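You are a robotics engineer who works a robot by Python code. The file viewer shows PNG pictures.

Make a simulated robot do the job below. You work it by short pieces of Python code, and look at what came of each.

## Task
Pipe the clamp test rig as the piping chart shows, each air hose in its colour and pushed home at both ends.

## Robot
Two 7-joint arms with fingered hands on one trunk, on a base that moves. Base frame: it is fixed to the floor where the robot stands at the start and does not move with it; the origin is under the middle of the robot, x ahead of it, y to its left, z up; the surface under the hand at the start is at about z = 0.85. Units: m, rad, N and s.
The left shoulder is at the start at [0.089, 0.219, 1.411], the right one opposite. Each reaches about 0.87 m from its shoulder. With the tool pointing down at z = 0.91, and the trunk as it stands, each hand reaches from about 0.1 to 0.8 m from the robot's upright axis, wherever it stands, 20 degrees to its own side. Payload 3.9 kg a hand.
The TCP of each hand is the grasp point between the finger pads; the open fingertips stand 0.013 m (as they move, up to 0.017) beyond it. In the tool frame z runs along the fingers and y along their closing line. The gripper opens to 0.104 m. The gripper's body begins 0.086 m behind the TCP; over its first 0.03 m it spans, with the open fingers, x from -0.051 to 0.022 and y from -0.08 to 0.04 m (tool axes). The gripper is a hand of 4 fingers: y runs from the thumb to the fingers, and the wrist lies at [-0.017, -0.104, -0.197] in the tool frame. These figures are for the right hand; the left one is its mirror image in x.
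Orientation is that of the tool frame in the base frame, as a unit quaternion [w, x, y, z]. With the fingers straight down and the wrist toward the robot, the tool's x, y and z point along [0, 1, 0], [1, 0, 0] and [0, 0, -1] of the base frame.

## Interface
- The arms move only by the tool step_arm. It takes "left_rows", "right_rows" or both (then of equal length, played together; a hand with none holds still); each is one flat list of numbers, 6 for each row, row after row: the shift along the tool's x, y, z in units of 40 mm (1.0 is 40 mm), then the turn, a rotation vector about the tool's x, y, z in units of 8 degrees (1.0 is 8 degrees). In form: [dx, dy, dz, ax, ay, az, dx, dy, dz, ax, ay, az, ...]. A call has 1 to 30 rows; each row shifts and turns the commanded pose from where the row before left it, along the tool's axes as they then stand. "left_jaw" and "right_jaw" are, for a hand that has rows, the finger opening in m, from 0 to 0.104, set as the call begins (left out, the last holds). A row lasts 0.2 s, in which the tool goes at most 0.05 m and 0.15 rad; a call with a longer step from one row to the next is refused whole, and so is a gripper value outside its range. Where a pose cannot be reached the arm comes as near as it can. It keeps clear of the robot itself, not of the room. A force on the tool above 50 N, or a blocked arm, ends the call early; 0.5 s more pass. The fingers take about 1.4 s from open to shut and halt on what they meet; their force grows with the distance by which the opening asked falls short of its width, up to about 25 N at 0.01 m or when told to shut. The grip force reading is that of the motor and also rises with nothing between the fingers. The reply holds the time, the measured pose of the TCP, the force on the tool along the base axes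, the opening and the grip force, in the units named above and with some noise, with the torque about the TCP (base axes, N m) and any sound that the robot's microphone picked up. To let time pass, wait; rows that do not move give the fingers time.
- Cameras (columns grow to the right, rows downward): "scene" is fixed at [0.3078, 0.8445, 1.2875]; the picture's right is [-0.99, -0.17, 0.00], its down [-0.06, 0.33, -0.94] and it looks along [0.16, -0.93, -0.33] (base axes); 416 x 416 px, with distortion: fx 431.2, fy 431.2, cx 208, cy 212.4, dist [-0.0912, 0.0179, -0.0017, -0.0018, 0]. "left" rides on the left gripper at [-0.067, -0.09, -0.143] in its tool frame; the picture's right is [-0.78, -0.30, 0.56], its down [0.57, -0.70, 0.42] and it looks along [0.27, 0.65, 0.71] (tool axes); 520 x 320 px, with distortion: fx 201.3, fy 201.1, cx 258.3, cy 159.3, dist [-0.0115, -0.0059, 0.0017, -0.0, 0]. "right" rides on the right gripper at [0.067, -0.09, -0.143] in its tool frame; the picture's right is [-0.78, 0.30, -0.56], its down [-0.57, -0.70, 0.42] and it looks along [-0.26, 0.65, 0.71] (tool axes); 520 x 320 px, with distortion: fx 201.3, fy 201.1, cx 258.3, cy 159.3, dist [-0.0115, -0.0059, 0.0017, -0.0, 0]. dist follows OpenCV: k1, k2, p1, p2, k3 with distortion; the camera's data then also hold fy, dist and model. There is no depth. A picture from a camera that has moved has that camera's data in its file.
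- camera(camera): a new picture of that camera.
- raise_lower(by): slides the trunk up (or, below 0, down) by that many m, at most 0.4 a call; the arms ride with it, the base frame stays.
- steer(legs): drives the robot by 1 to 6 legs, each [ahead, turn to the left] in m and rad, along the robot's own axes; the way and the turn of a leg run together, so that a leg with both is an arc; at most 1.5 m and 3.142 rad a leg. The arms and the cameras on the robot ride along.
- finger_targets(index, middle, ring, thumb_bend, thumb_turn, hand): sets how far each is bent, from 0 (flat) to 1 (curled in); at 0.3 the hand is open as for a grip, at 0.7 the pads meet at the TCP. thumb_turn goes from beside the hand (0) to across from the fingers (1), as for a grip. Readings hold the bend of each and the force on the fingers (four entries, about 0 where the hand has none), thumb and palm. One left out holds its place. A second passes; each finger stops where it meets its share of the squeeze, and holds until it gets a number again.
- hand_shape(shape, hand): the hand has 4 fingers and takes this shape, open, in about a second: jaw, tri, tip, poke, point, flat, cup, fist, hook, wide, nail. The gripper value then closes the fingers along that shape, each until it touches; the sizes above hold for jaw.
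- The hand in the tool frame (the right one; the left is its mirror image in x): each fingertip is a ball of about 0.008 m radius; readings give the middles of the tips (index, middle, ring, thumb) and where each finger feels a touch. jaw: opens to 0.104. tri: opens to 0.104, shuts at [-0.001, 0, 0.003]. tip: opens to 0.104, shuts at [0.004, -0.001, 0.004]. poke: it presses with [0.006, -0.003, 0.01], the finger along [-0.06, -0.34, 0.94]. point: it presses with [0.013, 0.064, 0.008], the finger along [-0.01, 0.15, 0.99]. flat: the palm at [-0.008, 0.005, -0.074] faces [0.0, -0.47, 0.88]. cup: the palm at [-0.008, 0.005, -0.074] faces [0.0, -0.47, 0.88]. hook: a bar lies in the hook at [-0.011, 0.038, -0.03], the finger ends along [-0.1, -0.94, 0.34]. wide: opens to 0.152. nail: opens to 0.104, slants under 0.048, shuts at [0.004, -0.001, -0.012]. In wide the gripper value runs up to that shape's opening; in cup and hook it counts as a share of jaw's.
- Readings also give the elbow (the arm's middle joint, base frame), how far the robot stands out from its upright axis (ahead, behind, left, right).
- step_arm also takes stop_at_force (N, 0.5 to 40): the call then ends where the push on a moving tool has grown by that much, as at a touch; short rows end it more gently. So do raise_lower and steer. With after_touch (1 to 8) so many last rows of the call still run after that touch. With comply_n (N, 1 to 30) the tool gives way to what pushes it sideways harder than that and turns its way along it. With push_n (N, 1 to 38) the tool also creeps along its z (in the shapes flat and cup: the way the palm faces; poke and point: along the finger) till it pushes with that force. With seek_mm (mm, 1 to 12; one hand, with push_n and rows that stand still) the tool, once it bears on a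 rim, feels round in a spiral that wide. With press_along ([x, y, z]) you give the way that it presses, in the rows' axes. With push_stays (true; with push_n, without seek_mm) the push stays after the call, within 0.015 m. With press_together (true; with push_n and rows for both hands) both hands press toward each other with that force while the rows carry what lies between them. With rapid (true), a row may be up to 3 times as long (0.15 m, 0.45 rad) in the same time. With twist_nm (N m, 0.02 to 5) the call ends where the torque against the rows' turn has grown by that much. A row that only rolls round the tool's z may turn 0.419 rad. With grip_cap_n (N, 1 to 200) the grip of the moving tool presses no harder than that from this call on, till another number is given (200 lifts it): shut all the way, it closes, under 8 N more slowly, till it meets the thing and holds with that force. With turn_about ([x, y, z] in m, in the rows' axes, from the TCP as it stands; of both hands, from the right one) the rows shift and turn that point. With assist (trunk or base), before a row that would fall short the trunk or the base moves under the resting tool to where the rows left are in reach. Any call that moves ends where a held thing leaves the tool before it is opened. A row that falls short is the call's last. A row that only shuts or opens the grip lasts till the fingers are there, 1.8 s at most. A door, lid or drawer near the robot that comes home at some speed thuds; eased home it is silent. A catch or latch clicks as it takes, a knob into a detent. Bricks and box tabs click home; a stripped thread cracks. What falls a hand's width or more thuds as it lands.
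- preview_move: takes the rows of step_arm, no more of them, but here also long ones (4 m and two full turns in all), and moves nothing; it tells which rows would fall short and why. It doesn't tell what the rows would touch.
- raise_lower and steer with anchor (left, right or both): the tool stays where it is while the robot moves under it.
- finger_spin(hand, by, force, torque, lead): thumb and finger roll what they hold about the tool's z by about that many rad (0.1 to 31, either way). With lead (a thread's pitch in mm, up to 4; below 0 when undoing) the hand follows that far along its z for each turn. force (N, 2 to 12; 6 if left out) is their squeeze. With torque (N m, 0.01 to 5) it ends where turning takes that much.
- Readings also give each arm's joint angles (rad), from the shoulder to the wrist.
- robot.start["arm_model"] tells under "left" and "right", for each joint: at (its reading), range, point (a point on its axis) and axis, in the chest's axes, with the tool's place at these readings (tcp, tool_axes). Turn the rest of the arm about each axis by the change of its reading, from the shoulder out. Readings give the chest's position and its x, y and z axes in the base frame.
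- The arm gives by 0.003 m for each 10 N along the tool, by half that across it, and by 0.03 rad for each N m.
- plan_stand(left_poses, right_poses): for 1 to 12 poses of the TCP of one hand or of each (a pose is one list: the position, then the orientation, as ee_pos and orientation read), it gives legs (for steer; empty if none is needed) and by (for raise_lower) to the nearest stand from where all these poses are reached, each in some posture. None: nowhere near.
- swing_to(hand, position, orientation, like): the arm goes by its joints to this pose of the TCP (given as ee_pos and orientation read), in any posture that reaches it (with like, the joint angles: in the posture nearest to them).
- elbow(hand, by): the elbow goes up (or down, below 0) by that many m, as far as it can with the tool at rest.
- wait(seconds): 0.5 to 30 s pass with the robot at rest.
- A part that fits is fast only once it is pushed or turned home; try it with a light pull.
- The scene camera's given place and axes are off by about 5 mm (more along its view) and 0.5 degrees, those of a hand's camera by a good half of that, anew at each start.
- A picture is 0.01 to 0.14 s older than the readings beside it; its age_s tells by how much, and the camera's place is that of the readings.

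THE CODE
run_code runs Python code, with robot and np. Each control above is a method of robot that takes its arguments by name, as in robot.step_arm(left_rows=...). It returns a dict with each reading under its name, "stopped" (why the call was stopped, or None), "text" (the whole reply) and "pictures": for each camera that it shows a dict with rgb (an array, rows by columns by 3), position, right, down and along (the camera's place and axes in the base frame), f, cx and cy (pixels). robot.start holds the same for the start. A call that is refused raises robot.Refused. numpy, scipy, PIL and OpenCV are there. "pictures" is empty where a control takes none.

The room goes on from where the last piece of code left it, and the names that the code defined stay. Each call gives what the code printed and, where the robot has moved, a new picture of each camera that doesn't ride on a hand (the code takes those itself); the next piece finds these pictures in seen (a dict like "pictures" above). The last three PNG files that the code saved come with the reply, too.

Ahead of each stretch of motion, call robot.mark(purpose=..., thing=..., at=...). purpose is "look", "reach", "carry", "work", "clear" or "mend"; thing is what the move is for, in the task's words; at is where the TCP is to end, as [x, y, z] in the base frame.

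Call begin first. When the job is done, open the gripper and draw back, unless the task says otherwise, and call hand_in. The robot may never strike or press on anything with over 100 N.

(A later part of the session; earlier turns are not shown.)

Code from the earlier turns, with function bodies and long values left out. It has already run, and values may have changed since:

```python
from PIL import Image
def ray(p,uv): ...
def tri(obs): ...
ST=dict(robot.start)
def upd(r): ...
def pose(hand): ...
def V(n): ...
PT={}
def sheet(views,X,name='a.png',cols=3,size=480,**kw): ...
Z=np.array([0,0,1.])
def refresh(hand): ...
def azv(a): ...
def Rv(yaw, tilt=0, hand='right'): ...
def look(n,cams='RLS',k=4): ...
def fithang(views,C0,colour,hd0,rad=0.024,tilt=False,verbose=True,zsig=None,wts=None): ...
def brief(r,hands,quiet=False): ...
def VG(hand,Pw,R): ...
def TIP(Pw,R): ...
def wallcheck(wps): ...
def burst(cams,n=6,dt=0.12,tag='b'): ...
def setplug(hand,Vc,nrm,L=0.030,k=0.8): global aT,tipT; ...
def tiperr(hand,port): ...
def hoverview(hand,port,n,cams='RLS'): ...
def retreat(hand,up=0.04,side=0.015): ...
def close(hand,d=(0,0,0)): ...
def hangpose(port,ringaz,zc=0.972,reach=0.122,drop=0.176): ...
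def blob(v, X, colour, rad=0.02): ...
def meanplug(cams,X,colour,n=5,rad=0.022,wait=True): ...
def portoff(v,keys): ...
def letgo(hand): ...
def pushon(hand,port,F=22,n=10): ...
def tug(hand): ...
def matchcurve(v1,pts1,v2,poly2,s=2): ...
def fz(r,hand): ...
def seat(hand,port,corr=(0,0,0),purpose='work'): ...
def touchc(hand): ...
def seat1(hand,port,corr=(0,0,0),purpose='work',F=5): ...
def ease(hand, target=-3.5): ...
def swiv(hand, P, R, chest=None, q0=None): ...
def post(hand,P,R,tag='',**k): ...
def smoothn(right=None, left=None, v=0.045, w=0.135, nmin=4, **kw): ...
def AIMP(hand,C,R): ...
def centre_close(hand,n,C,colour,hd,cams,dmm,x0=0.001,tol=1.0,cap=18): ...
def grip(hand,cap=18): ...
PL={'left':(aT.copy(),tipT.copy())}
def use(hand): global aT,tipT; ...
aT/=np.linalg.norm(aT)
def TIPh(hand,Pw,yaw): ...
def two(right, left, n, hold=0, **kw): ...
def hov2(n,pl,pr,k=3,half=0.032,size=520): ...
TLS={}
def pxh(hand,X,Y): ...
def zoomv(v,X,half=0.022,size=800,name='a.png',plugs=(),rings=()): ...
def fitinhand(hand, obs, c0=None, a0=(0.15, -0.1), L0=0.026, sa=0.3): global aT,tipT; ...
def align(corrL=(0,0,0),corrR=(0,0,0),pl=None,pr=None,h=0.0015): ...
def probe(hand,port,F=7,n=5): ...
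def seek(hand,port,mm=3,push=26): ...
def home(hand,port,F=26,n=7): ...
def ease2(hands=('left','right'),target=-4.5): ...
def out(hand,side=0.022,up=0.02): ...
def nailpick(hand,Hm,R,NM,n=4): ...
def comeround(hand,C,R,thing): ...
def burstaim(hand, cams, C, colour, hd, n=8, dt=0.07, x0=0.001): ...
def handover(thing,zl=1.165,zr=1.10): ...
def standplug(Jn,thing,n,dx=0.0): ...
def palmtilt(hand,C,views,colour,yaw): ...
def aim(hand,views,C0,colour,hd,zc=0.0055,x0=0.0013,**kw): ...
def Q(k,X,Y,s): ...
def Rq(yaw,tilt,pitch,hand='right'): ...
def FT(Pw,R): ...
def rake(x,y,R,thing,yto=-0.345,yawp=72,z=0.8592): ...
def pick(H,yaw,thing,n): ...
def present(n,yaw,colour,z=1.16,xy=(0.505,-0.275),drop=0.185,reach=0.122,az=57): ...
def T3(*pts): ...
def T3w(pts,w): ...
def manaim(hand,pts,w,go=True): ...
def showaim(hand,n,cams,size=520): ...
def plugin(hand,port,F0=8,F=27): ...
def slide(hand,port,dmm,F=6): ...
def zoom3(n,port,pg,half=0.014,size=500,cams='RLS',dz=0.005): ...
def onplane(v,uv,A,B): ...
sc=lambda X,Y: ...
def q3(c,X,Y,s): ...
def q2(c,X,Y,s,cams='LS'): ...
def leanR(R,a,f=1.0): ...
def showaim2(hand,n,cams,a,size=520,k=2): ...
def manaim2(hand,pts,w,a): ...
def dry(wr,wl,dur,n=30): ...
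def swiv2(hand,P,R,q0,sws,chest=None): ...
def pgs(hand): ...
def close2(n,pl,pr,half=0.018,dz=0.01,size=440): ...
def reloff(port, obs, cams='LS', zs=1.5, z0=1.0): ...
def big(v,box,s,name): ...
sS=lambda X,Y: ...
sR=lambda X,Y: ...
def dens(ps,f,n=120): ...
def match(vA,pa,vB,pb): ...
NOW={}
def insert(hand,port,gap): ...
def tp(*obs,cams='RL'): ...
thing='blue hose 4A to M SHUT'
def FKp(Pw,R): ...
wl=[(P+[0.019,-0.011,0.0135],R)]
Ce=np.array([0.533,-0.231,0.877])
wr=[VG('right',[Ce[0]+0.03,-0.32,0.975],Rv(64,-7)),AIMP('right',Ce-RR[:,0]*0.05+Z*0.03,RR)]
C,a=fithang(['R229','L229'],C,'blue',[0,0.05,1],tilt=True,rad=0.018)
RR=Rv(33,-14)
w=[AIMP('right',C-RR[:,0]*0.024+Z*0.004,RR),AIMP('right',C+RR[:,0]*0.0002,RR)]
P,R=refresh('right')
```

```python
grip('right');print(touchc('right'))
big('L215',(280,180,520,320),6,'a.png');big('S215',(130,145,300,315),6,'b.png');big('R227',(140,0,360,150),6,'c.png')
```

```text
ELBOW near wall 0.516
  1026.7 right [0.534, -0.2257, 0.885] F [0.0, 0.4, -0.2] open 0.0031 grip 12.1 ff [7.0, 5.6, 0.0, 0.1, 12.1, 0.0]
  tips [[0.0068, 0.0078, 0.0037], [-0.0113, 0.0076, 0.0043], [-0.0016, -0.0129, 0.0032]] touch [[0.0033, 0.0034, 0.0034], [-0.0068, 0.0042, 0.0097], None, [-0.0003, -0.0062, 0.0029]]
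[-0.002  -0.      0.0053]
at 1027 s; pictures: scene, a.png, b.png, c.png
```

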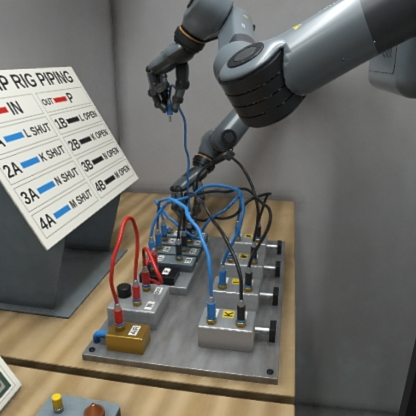

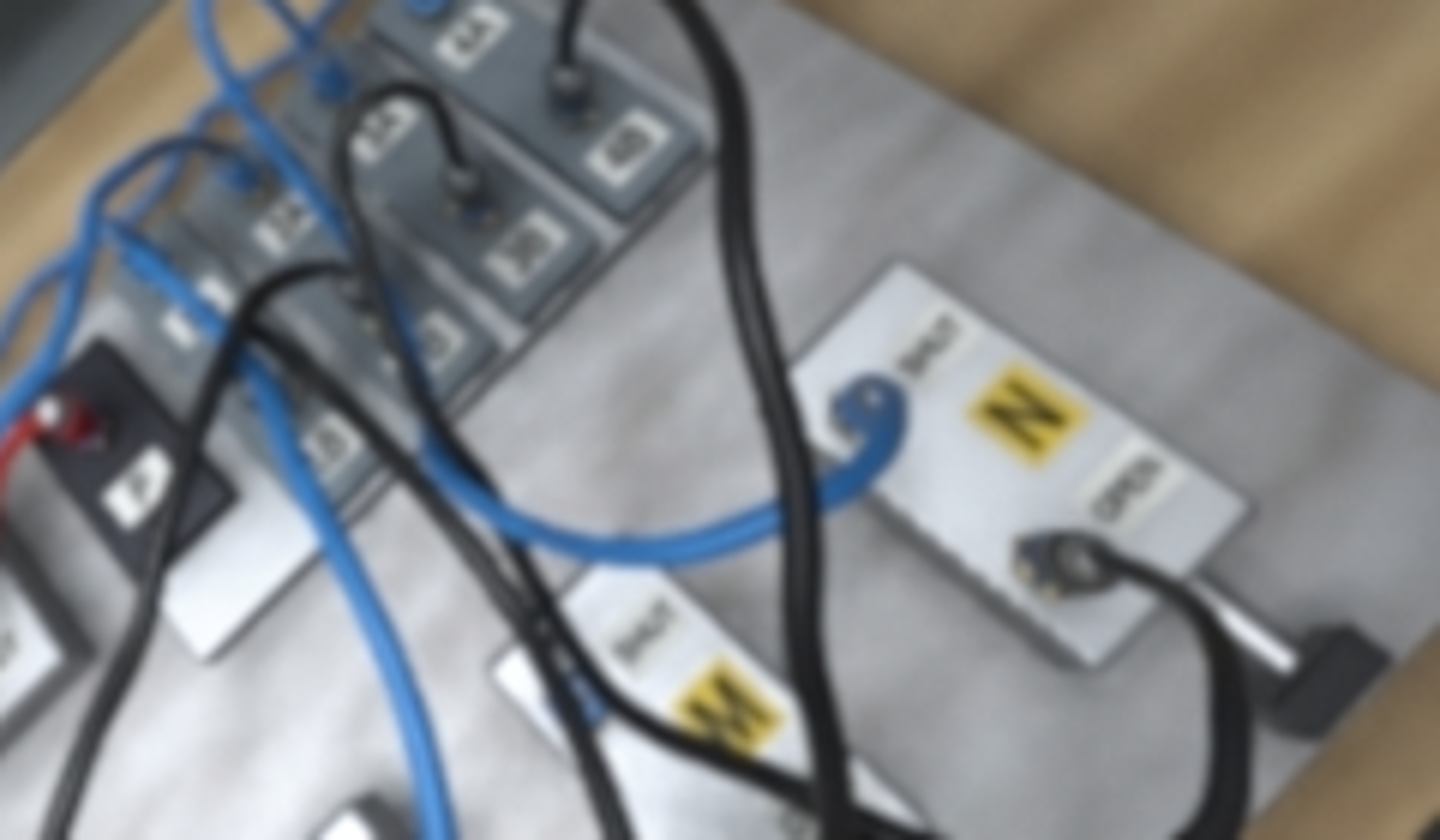

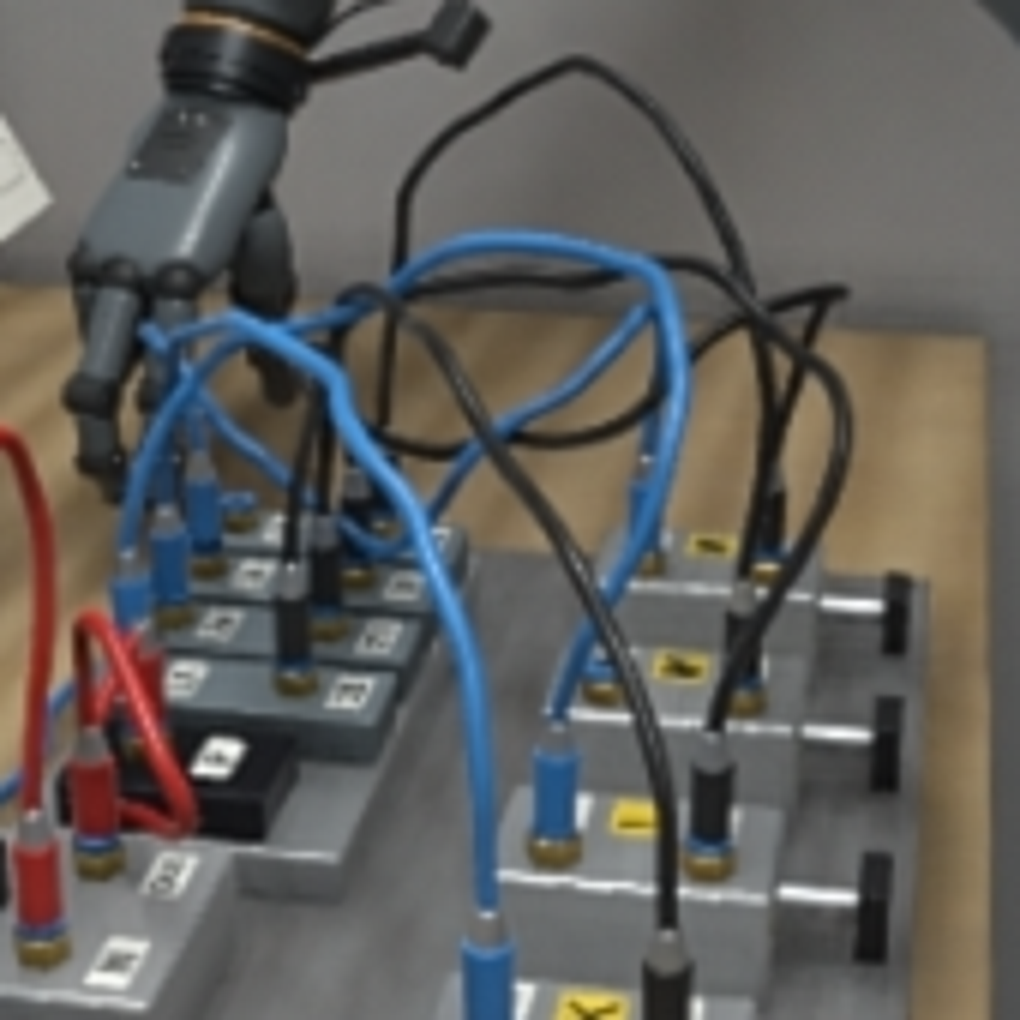

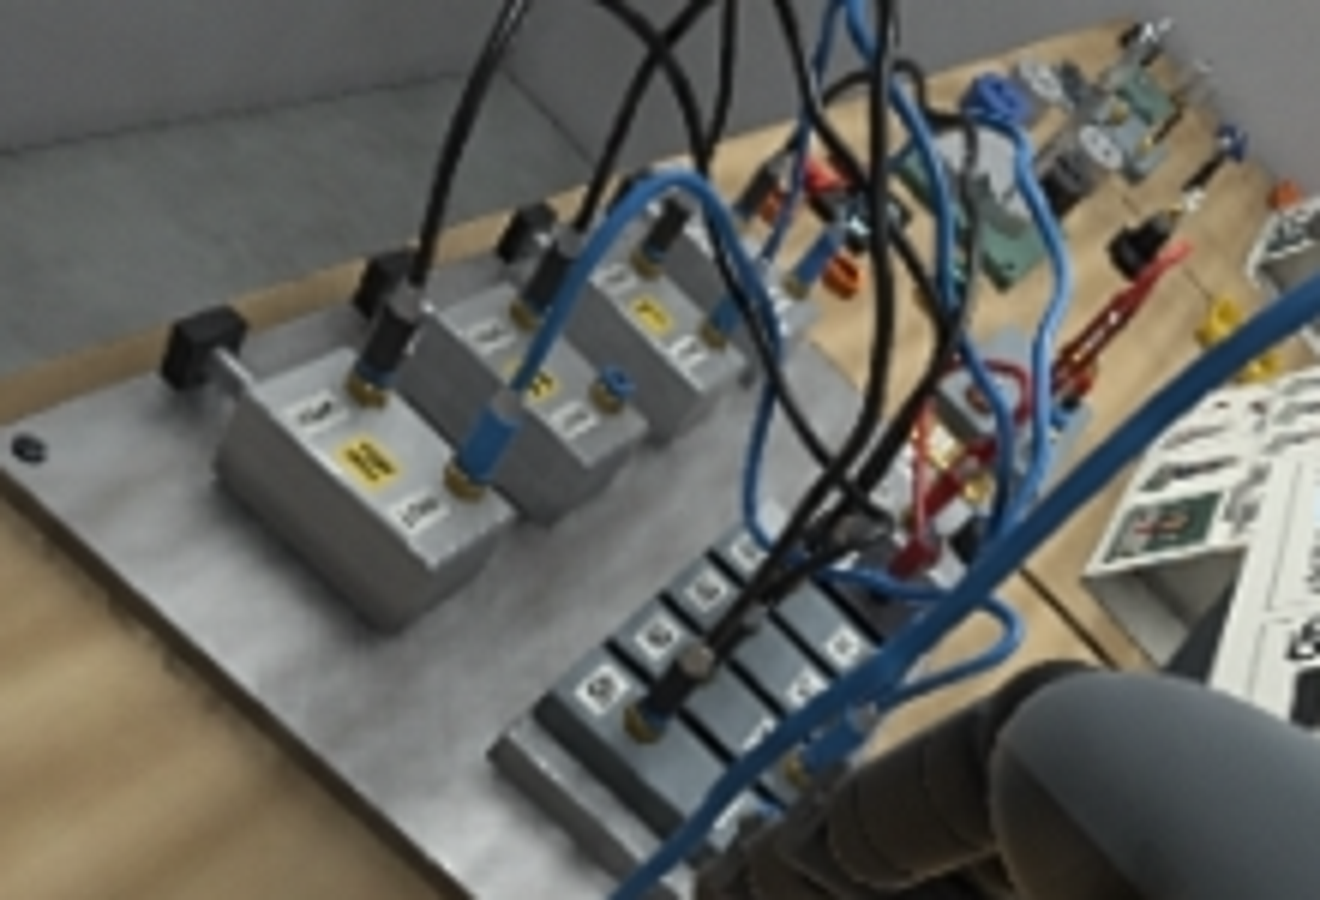

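```python
sL=lambda X,Y:(280+(X+.5)/6-.5,180+(Y+.5)/6-.5);sS2=lambda X,Y:(130+(X+.5)/6-.5,145+(Y+.5)/6-.5)
def epi(vA,pa,vB,pb,zr=(0.93,1.16)):
    A,B=V(vA),V(vB);o=[]
    db=np.array([ray(B,u) for u in pb]);w=B['position']-A['position']
    for u in pa:
        da=ray(A,u);N=np.cross(da,db);D=(N@w)/np.linalg.norm(N,axis=1);idx=np.where(D[:-1]*D[1:]<=0)[0]
        c=[tri([(A,u),(B,pb[j])])[0] for j in idx];c=[x for x in c if zr[0]<x[2]<zr[1]];o.append(c)
    return o
T2={'1B-LO':([(260,335),(350,420),(450,530),(530,640),(590,760),(620,838)],[(350,310),(410,292),(480,275),(600,280),(660,262),(710,272),(760,315),(820,370),(843,430),(800,560),(712,735)]),
'1A-LS':([(250,370),(300,480),(360,590),(415,710),(437,838)],[(280,330),(340,315),(400,285),(470,243),(540,243),(620,262),(665,285),(680,380),(650,520),(560,715)]),
'3B-NO':([(400,340),(440,440),(510,540),(570,660),(640,720),(750,770),(850,815)],[(345,400),(380,435),(450,452),(510,438),(580,437),(650,405),(700,350),(760,305),(840,290)]),
'3A-NS':([(430,460),(500,520),(600,550),(700,545),(800,510),(880,460)],[(385,548),(420,530),(460,465),(520,415),(590,370),(650,305),(662,330),(650,450)]),
'4B-MO':([(680,2),(730,100),(735,220),(770,380),(800,520),(805,650),(830,780)],[(385,420),(402,260),(405,190),(450,130),(575,62),(660,120),(730,250),(770,400),(745,585)])}
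NOW2={}
for k,(pl_,ps_) in T2.items():
    o=epi('L215',[sL(*p) for p in pl_],'S215',dens(ps_,sS2,300));NOW2[k]=o;print(k,[[x.round(3).tolist() for x in c] for c in o])
TR={'1B-LO':([(712,735),(800,560),(843,430),(820,370),(760,315),(710,272),(660,262),(600,280),(480,275),(410,292),(350,315),(310,430),(292,565)],[(680,195),(720,110),(732,0),(745,-60),(778,0),(820,120),(880,220),(940,320),(935,380),(880,470)]),
'4B-MO':([(745,585),(770,400),(730,250),(660,120),(575,62),(450,130),(405,190),(402,260),(385,420)],[(578,230),(630,100),(700,0),(770,-130),(850,-200),(885,-100),(882,0),(877,150),(880,300),(865,430),(780,550),(705,655)])}
for k,(ps,pr) in TR.items():
    X,e=match('S215',dens(ps,sS2),'R227',dens(pr,sR));NOW[k]=X;print(k,'err',(np.median(e)*1000).round(1));print(X[::12].round(3).tolist())
```

```text
1B-LO [[[0.476, 0.043, 1.031]], [[0.446, 0.041, 1.042]], [[0.42, 0.042, 1.045]], [[0.398, 0.046, 1.045]], [[0.38, 0.052, 1.054]], [[0.37, 0.057, 1.057]]]
1A-LS [[[0.471, 0.05, 1.035]], [[0.442, 0.057, 1.056]], [[0.421, 0.062, 1.063]], [[0.402, 0.069, 1.063]], [[0.387, 0.08, 1.064], [0.389, 0.105, 0.939]]]
3B-NO [[[0.465, 0.02, 0.975]], [[0.442, 0.032, 0.979]], [[0.416, 0.037, 0.987]], [[0.393, 0.046, 0.994]], [[0.378, 0.044, 1.003]], [[0.362, 0.035, 1.02]], [[0.349, 0.028, 1.031]]]
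3A-NS [[[0.441, 0.037, 0.977]], [[0.419, 0.035, 0.996]], [[0.402, 0.024, 1.005]], [[0.39, 0.009, 1.02]], [[0.382, -0.009, 1.021]], [[0.379, -0.03, 0.999], [0.378, -0.037, 0.956]]]
4B-MO [[[0.446, -0.064, 1.082]], [[0.427, -0.049, 1.095]], [[0.413, -0.031, 1.101]], [[0.396, -0.013, 1.099]], [[0.382, -0.0, 1.091]], [[0.371, 0.014, 1.082]], [[0.357, 0.026, 1.061]]]
1B-LO err 0.6
[[0.345, 0.156, 0.95], [0.337, 0.172, 0.978], [0.322, 0.17, 1.005], [0.312, 0.158, 1.034], [0.329, 0.109, 1.048], [0.359, 0.063, 1.057], [0.388, 0.048, 1.049], [0.411, 0.04, 1.044], [0.439, 0.032, 1.041], [0.467, 0.041, 1.034], [0.487, 0.032, 1.018], [0.494, 0.038, 0.986], [0.491, 0.076, 0.96]]
4B-MO err 0.5
[[0.342, 0.06, 0.951], [0.335, 0.062, 0.989], [0.339, 0.061, 1.024], [0.351, 0.025, 1.047], [0.353, 0.038, 1.075], [0.347, 0.108, 1.098], [0.373, 0.058, 1.101], [0.41, -0.032, 1.101], [0.437, -0.072, 1.088], [0.461, -0.082, 1.068], [0.483, -0.084, 1.04], [0.488, -0.099, 1.009], [0.488, -0.107, 0.972]]
at 1027 s; pictures: none, as the robot has not moved
```

```python
c0=touchc('right');c0[2]=0.004;a=np.array([-0.2,-0.09,1]);a/=np.linalg.norm(a);PL['right']=(a,c0+a*0.027)
c0=touchc('left');a=np.array([0.13,-0.1,1]);a/=np.linalg.norm(a);PL['left']=(a,c0+a*0.0272);print(c0,ST['left_finger forces'])
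wr=[TIPh('right',p,y) for p,y in(([0.543,-0.195,0.92],38),([0.551,-0.13,0.96],38),([0.551,-0.10,0.965],38),([0.5505,-0.084,0.958],38),([0.5503,-0.078,0.942],38),(PT['4A']+Z*0.008,38))]
wl=[TIPh('left',p,y) for p,y in(([0.48,0.0,1.15],-35),([0.39,0.10,1.11],-60),([0.347,0.122,1.07],-70),([0.348,0.118,1.005],-68),([0.374,0.082,0.958],-58),(PT['MS']+Z*0.008,-50))]
dur=[1.3,1.2,0.8,0.9,1.0,0.9];wallcheck(wr);print(dry(wr,wl,dur,27))
```

```text
[0.0013 0.0017 0.004 ] [9.3, 12.0, 0.0, 0.1, 17.4, 0.0]
  worst elbow y -0.454 wrist y -0.336 reach 0.473 0.535
['   right max step 0.019 0.032', '   worst elbow -0.456', '   left max step 0.035 0.109', 'every row is in reach']
at 1027 s; pictures: scene
```

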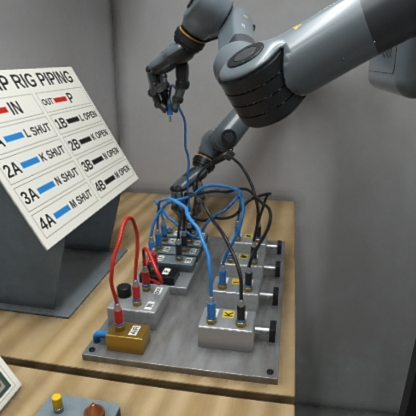

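```python
robot.mark(purpose='carry',thing=thing,at=[float(x) for x in wl[-1][0]])
r=two(wr,wl,27,hold=3,dur=dur);look(232,'RLS',3)
for h_,p_ in(('left','MS'),('right','4A')): use(h_);print(h_,(tiperr(h_,p_)*1000).round(1),touchc(h_),ST[h_+'_fingertips'])
with np.errstate(all='ignore'):
    zoom3(232,'MS',pgs('left'),half=0.03,size=500,dz=0.024,cams='RLS');Image.open('a.png').save('c.png');TLL={k:list(TLS[k]) for k in 'RLS'}
    zoom3(232,'4A',pgs('right'),half=0.03,size=500,dz=0.024,cams='RLS');TLR={k:list(TLS[k]) for k in 'RLS'}
Image.fromarray(np.vstack([V('R232')['rgb'],V('L232')['rgb']])).resize((1040,1280),Image.BICUBIC).save('b.png')
```

```text
right max step 0.019 0.032
   worst elbow -0.456
   left max step 0.035 0.109
   plug distance [0.33 0.32 0.31 0.32 0.32 0.3  0.28 0.24 0.21]
  1033.1 right [0.551, -0.076, 0.9472] F [0.6, 0.9, -0.3] open 0.0029 grip 18.5 ff [11.0, 8.7, 0.0, 0.1, 16.8, 0.0]
  1033.1 left [0.3863, 0.0632, 0.9543] F [-0.2, -0.1, -0.2] open 0.0018 grip 17.4 ff [11.2, 14.2, 0.1, 0.0, 16.6, 0.0]
   err right [-1.  -0.2 -0.1]
   err left [-2.8  2.3  0. ]
left [-2.8  2.3  8. ] [0.0015 0.0012 0.0037] [[-0.0069, 0.0076, 0.0036], [0.0119, 0.0075, 0.0034], [0.0304, -0.0055, -0.0642], [0.0001, -0.0102, 0.0035]]
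right [-0.8 -0.1  7.9] [-0.0009 -0.      0.0048] [[0.0068, 0.0078, 0.0037], [-0.0114, 0.0064, 0.0033], [-0.0299, -0.005, -0.0641], [-0.0002, -0.0128, 0.0015]]
at 1033 s; pictures: scene, c.png, a.png, b.png
```

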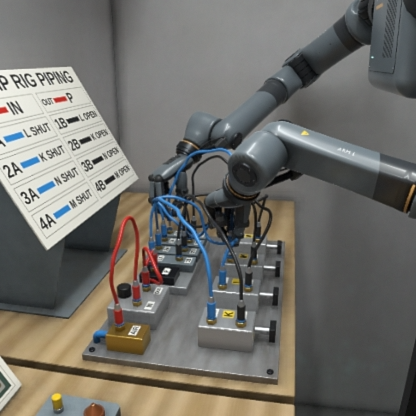

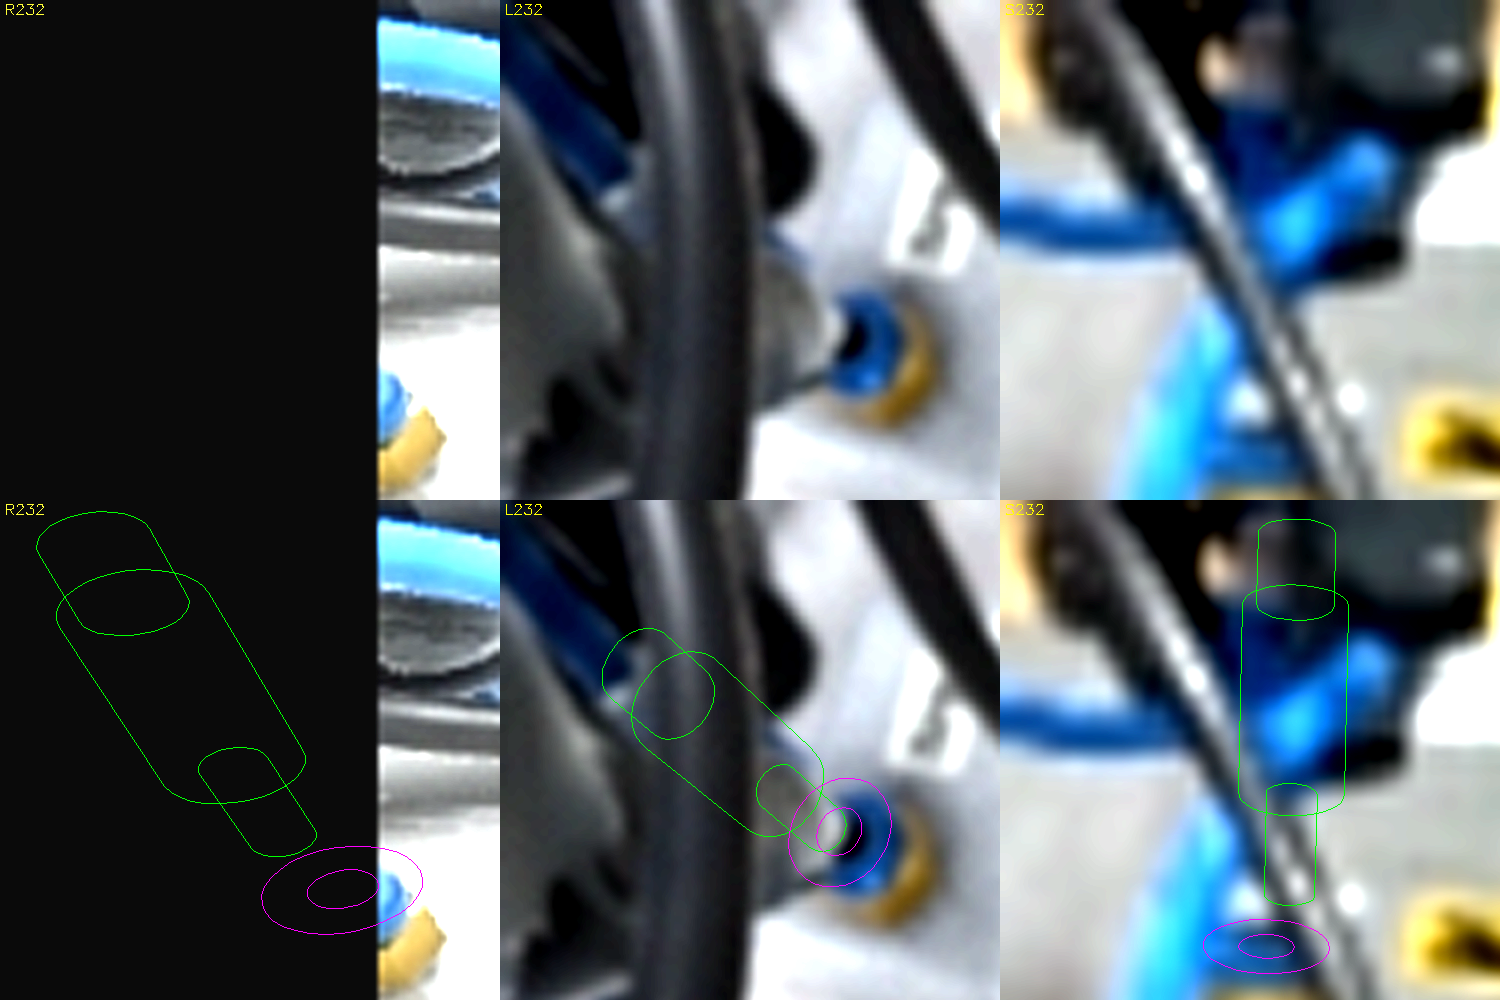

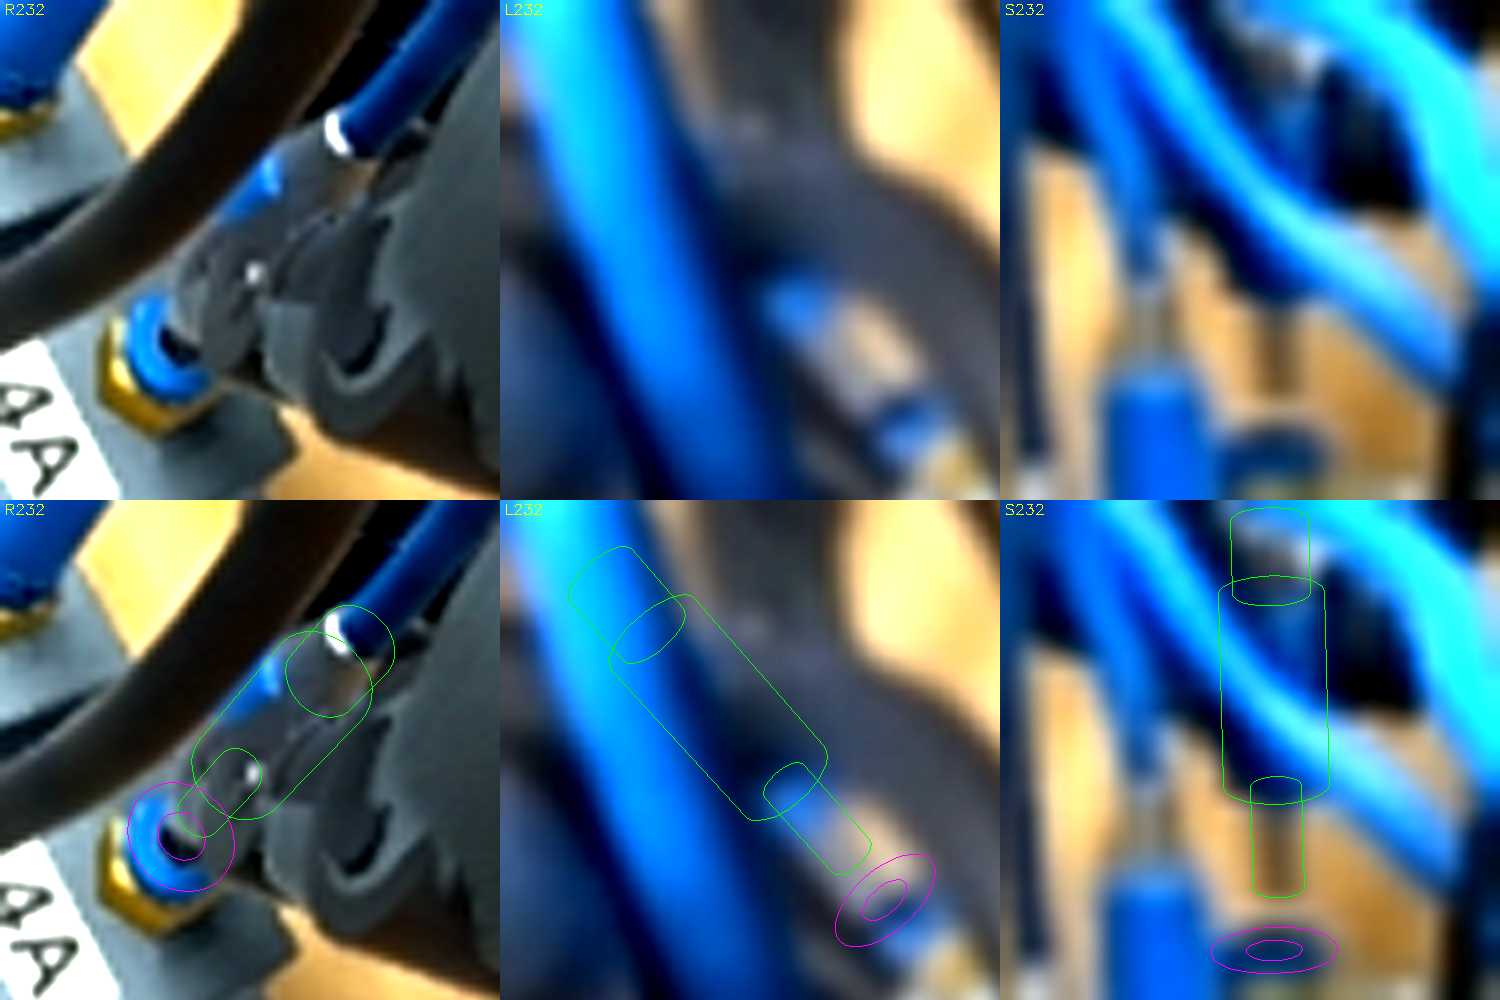

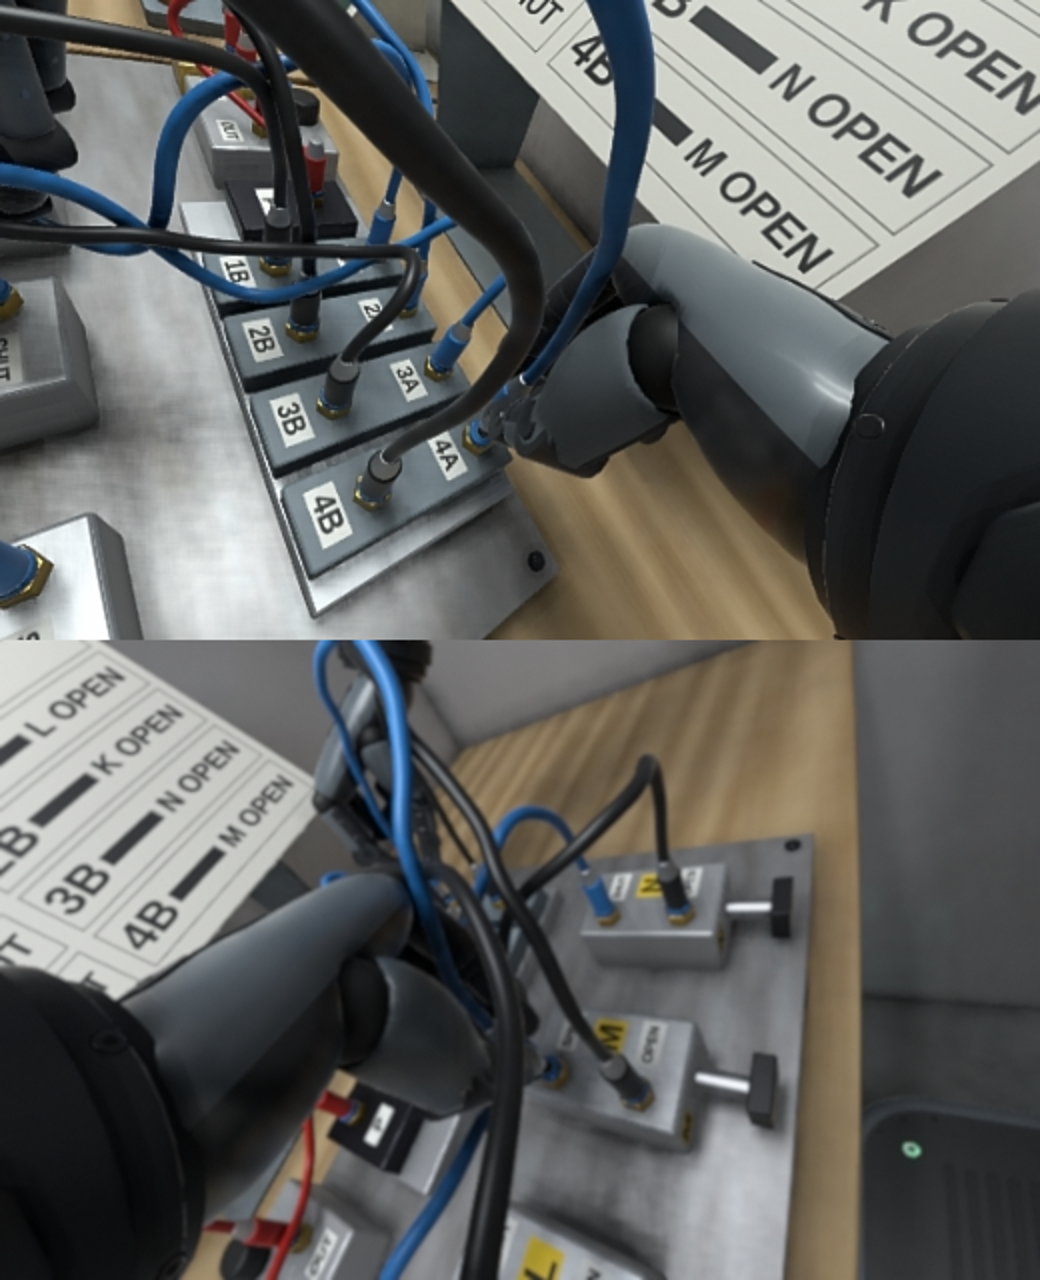

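```python
TLS.update(TLL)
fitinhand('left',[q3('L',824,324,0.0),q3('L',622,186,0.047),q3('L',792,243,'e'),q3('S',1222,150,'e'),q3('S',1266,55,0.042)],a0=(0.13,-0.1),L0=0.027,sa=0.08)
print((tiperr('left','MS')*1000).round(1),pose('left')[1]@aT)
TLS.update(TLR)
fitinhand('right',[q3('R',217,218,'e'),q3('R',262,162,'e'),q3('R',352,137,0.047),q3('R',190,326,0.0),q3('S',1277,392,0.0),q3('S',1276,315,0.0105)],a0=(-0.2,-0.09),L0=0.027,sa=0.08)
print((tiperr('right','4A')*1000).round(1),pose('right')[1]@aT)
zoom3(232,'MS',pgs('left'),half=0.03,size=450,dz=0.024,cams='LS');A=np.array(Image.open('a.png'))[450:]
zoom3(232,'4A',pgs('right'),half=0.03,size=450,dz=0.024,cams='RS');B=np.array(Image.open('a.png'))[450:];Image.fromarray(np.hstack([A,B])).save('a.png')
```

```text
c0 [1.5 1.2 3.7] x [ 0.08 -0.06 27.44  1.13  0.05] res [-0.1  0.1 -0.8 -0.8 -0.5  1.   2.   1.8] tip [ 4.8 -0.3 31. ]
[-2.3  1.8  7.9] [-0.0113 -0.0624 -0.998 ]
  c0 [-0.9 -0.   4.8] x [-0.21 -0.12 27.61 -0.84 -0.19] res [-0.4 -0.5  0.1  0.1  0.5 -0.3  0.9  0.5  0.6  0.1] tip [-7.3 -3.5 31.7]
[-1.7 -0.5  6.5] [-0.0141 -0.0244 -0.9996]
at 1033 s; pictures: a.png
```

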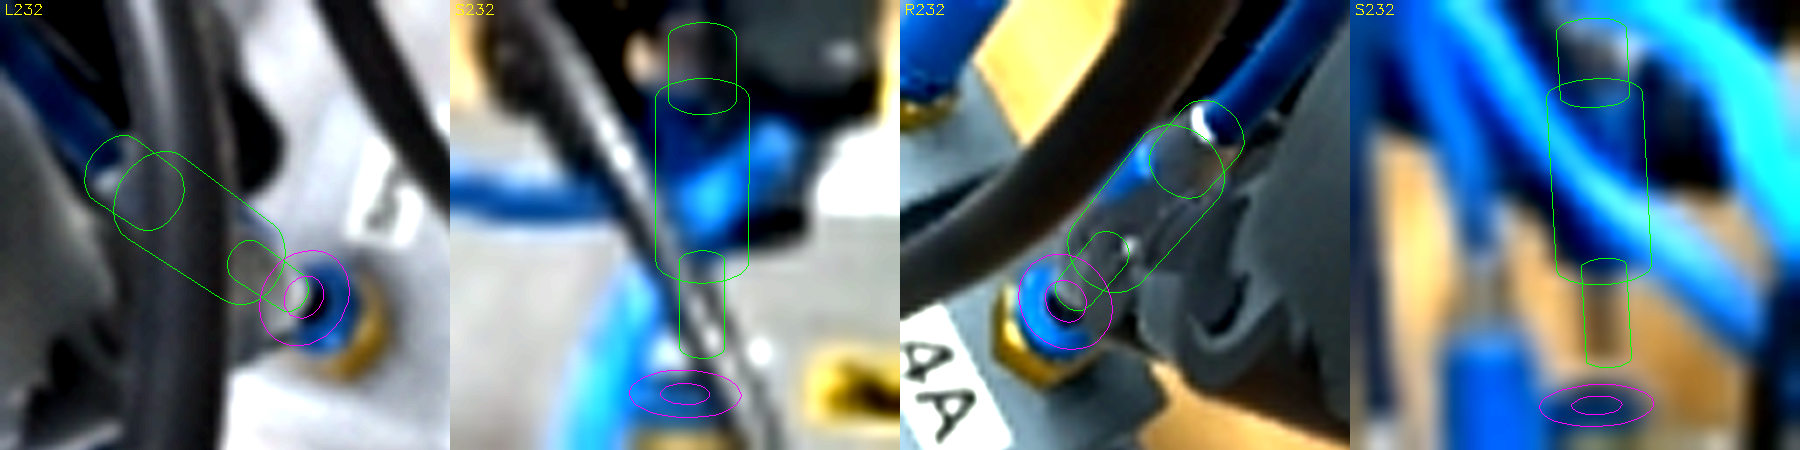

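```python
align(corrL=(0.4,0,0),corrR=(0.6,0,0),pl='MS',pr='4A',h=0.002);look(233,'RLS',3)
zoom3(233,'MS',pgs('left'),half=0.018,size=440,dz=0.01,cams='LS');A=np.array(Image.open('a.png'));TLL={k:list(TLS[k]) for k in 'LS'}
zoom3(233,'4A',pgs('right'),half=0.018,size=440,dz=0.01,cams='RS');B=np.array(Image.open('a.png'));TLR={k:list(TLS[k]) for k in 'RS'};Image.fromarray(np.hstack([A,B])).save('a.png')
```

```text
left tip-port mm [0.8 0.1 3.1]
   right tip-port mm [1.6 1.1 1.3]
at 1034 s; pictures: scene, a.png
```

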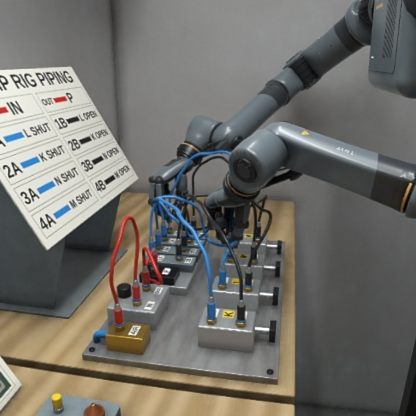

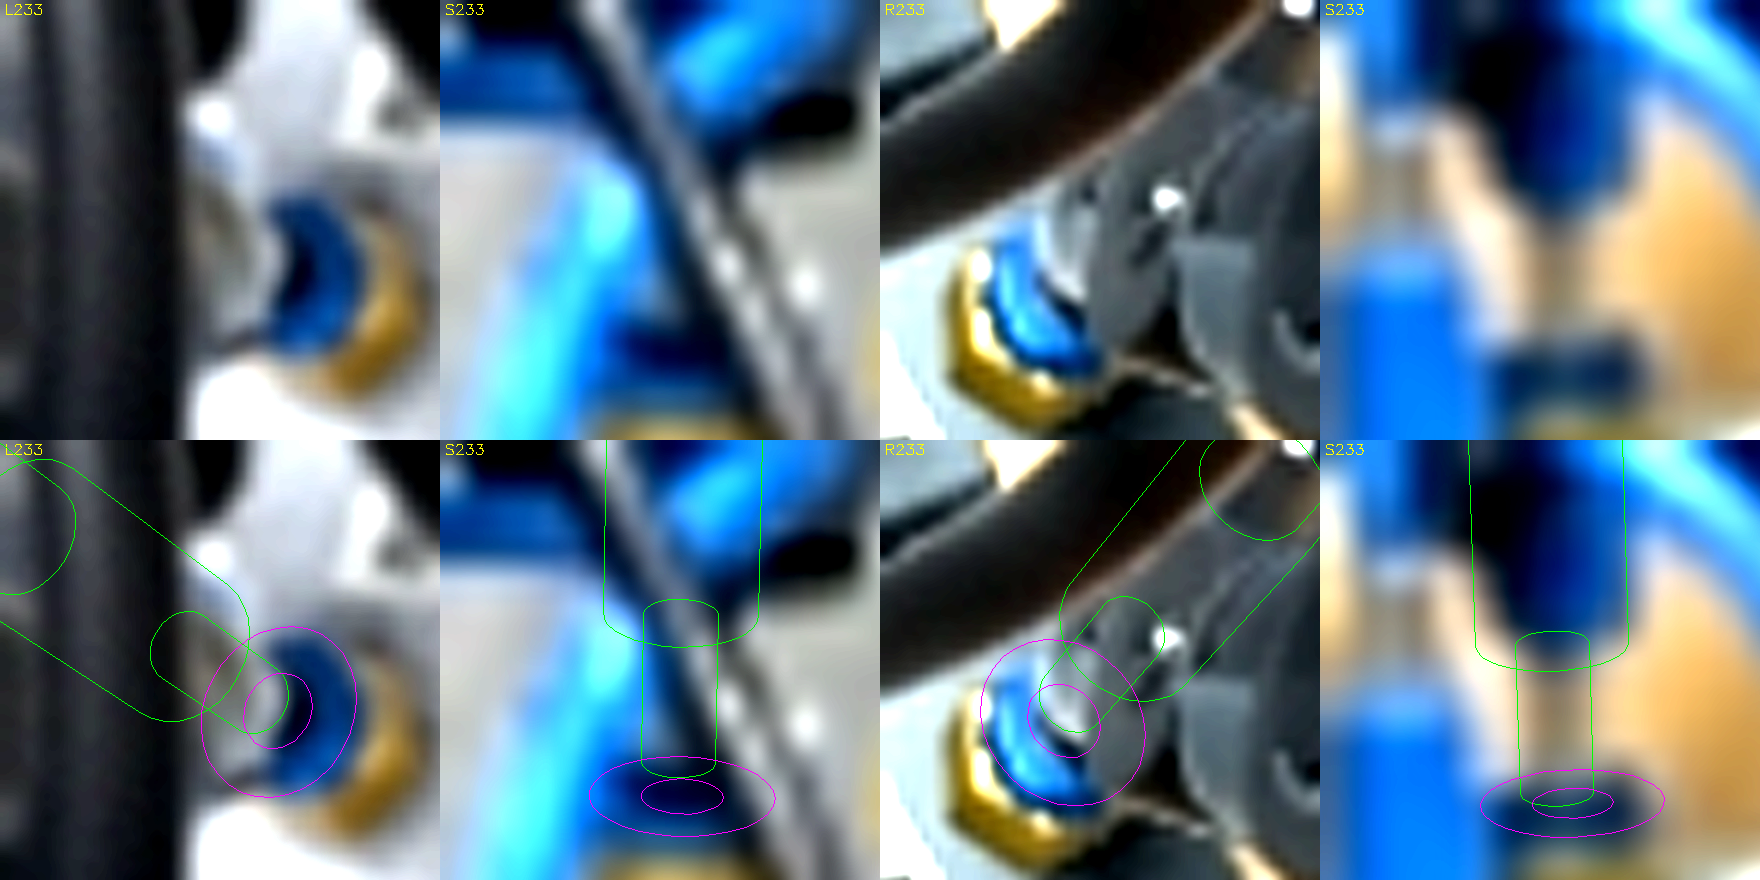

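```python
TLS.update(TLL);dl=reloff('MS',{'L':((252,258),(281,274)),'S':((673,316),(678,352))},z0=3.0)
TLS.update(TLR);dr=reloff('4A',{'R':((1068-880,253),(1069-880,287)),'S':((1564-880,335),(1568-880,367))},cams='RS',z0=2.0)
```

```text
tip-hole mm [ 0.8 -0.   3.3] [ 0.5  0.2 -0.5 -0.3  0.2]
tip-hole mm [-0.3  1.8  3.3] [0.2 0.  0.1 0.4 0.9]
at 1034 s; pictures: none, as the robot has not moved
```

```python
rows={}
for h_,d in(('left',[-0.8,0,-1.5]),('right',[0.2,-1.6,-1.2])):
    P,R=refresh(h_);v=R.T@np.array(d)*0.001/0.04;rows[h_+'_rows']=[float(x) for x in v]+[0.]*9
upd(robot.step_arm(**rows))
for h_,p_ in(('left','MS'),('right','4A')):
    use(h_);print('before',(tiperr(h_,p_)*1000).round(1));probe(h_,p_,F=6)
look(234,'RLS',3);close2(234,'MS','4A')
```

```text
before [ 0.9 -0.3  1.8]
  1035.9 left [0.3871, 0.0601, 0.9427] F [-0.5, 0.6, 3.3] open 0.0018 grip 18.0 ff [11.3, 14.8, 0.0, 0.0, 16.9, 0.1]
  dt 1.3 tip-port mm [ 1.2 -1.3 -3.9]
   mean F [-0.36, 0.46, 1.7] touch centre [2.  1.9 3.4]
before [ 0.6 -0.6  0.5]
  1037.1 right [0.552, -0.0782, 0.939] F [0.9, -1.4, 3.9] open 0.0026 grip 18.1 ff [10.9, 11.9, 0.1, 0.0, 18.7, 0.0]
  dt 1.2 tip-port mm [ 0.2 -1.6 -5. ]
   mean F [0.5, -1.61, 2.55] touch centre [-1.1  1.1  4.7]
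at 1037 s; pictures: scene, a.png
```

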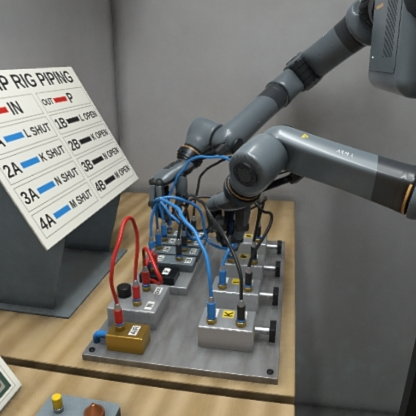

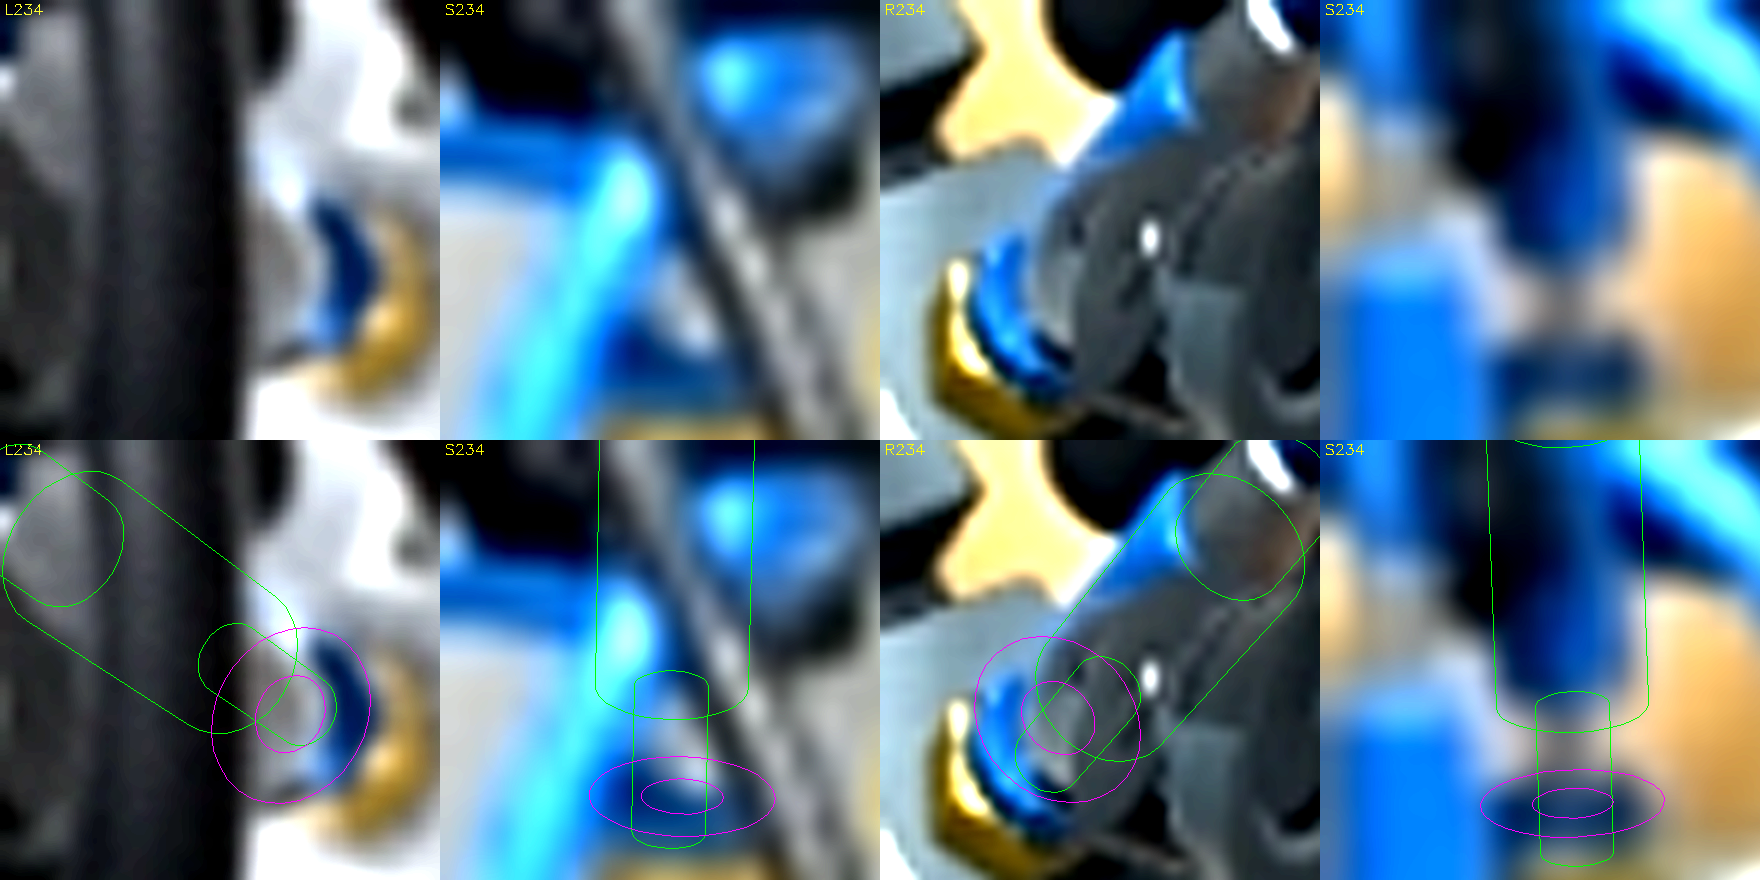

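```python
robot.mark(purpose='work',thing='plug pushed home in 4A',at=[float(x) for x in pose('right')[0]-Z*0.01]);okr=home('right','4A',F=27,n=9)
robot.mark(purpose='work',thing='plug pushed home in M SHUT',at=[float(x) for x in pose('left')[0]-Z*0.01]);okl=home('left','MS',F=27,n=9);print(okr,okl)
use('right');print((tiperr('right','4A')*1000).round(1))
```

```text
>> ['heard: snap']
  1039.1 right [0.5511, -0.0775, 0.9264] F [-3.0, -5.3, 24.3] open 0.004 grip 18.3 ff [12.0, 13.6, 0.0, 0.0, 25.4, 0.1]
  tip-port mm [  1.7  -1.3 -16.8]
  >> ['heard: snap']
  1041.1 left [0.3876, 0.0578, 0.9303] F [-0.9, 3.3, 25.1] open 0.0022 grip 18.0 ff [12.4, 18.6, 0.0, 0.0, 23.0, 0.0]
  tip-port mm [  0.3  -2.5 -14.7]
True True
[  1.2   0.4 -17.1]
at 1041 s; pictures: scene
```

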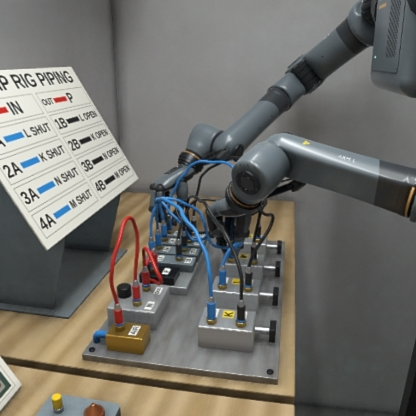

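```python
ok=ease2();print(ok)
if ok:
    robot.mark(purpose='clear',thing=thing,at=[0.54,-0.30,1.05])
    r=upd(robot.step_arm(left_rows=[0]*6,left_jaw=0.028,right_rows=[0]*6,right_jaw=0.028));brief(r,('right','left'))
    P,R=refresh('right');Pl,Rl=refresh('left')
    wr=[(P+[0.004,-0.017,0.022],R),VG('right',[0.553,-0.15,0.975],Rv(44,-6)),VG('right',[0.555,-0.22,1.01],Rv(66,-2)),VG('right',[0.55,-0.29,1.04],Rv(88,0))]
    wl=[(Pl+azv(40)*0.018+Z*0.022,Rl),VG('left',[0.385,0.108,1.03],Rv(-56,-5,'left')),VG('left',[0.39,0.13,1.125],Rv(-58,-4,'left')),VG('left',[0.46,0.21,1.20],Rv(-42,-3,'left'))]
    dur=[0.7,1.0,1.0,1.2];wallcheck(wr);print(dry(wr,wl,dur,20))
look(235,'RLS',2);Image.fromarray(np.vstack([V('R235')['rgb'],V('L235')['rgb']])).resize((1040,1280),Image.BICUBIC).save('b.png');big('S235',(130,120,320,335),5,'a.png')
```

```text
left up 11.5 F 9.0 z 0.9302
   right up 10.3 F 5.3 z 0.9266
   left up 9.6 F -10.0 z 0.932
   right up 6.7 F -4.6 z 0.9285
True
  1045.7 right [0.5512, -0.0768, 0.9297] F [0.2, -0.3, 0.0] open 0.0293 grip 0.0 ff [0.1, 0.0, 0.0, 0.0, 0.0, 0.0]
  1045.7 left [0.3874, 0.0593, 0.9341] F [-0.4, 0.4, 0.4] open 0.0271 grip 0.1 ff [0.0, 0.1, 0.1, 0.0, 0.1, 0.0]
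  worst elbow y -0.458 wrist y -0.395 reach 0.489 0.542
['   right max step 0.019 0.105', '   worst elbow -0.458', '   left max step 0.027 0.074', 'every row is in reach']
at 1046 s; pictures: scene, b.png, a.png
```

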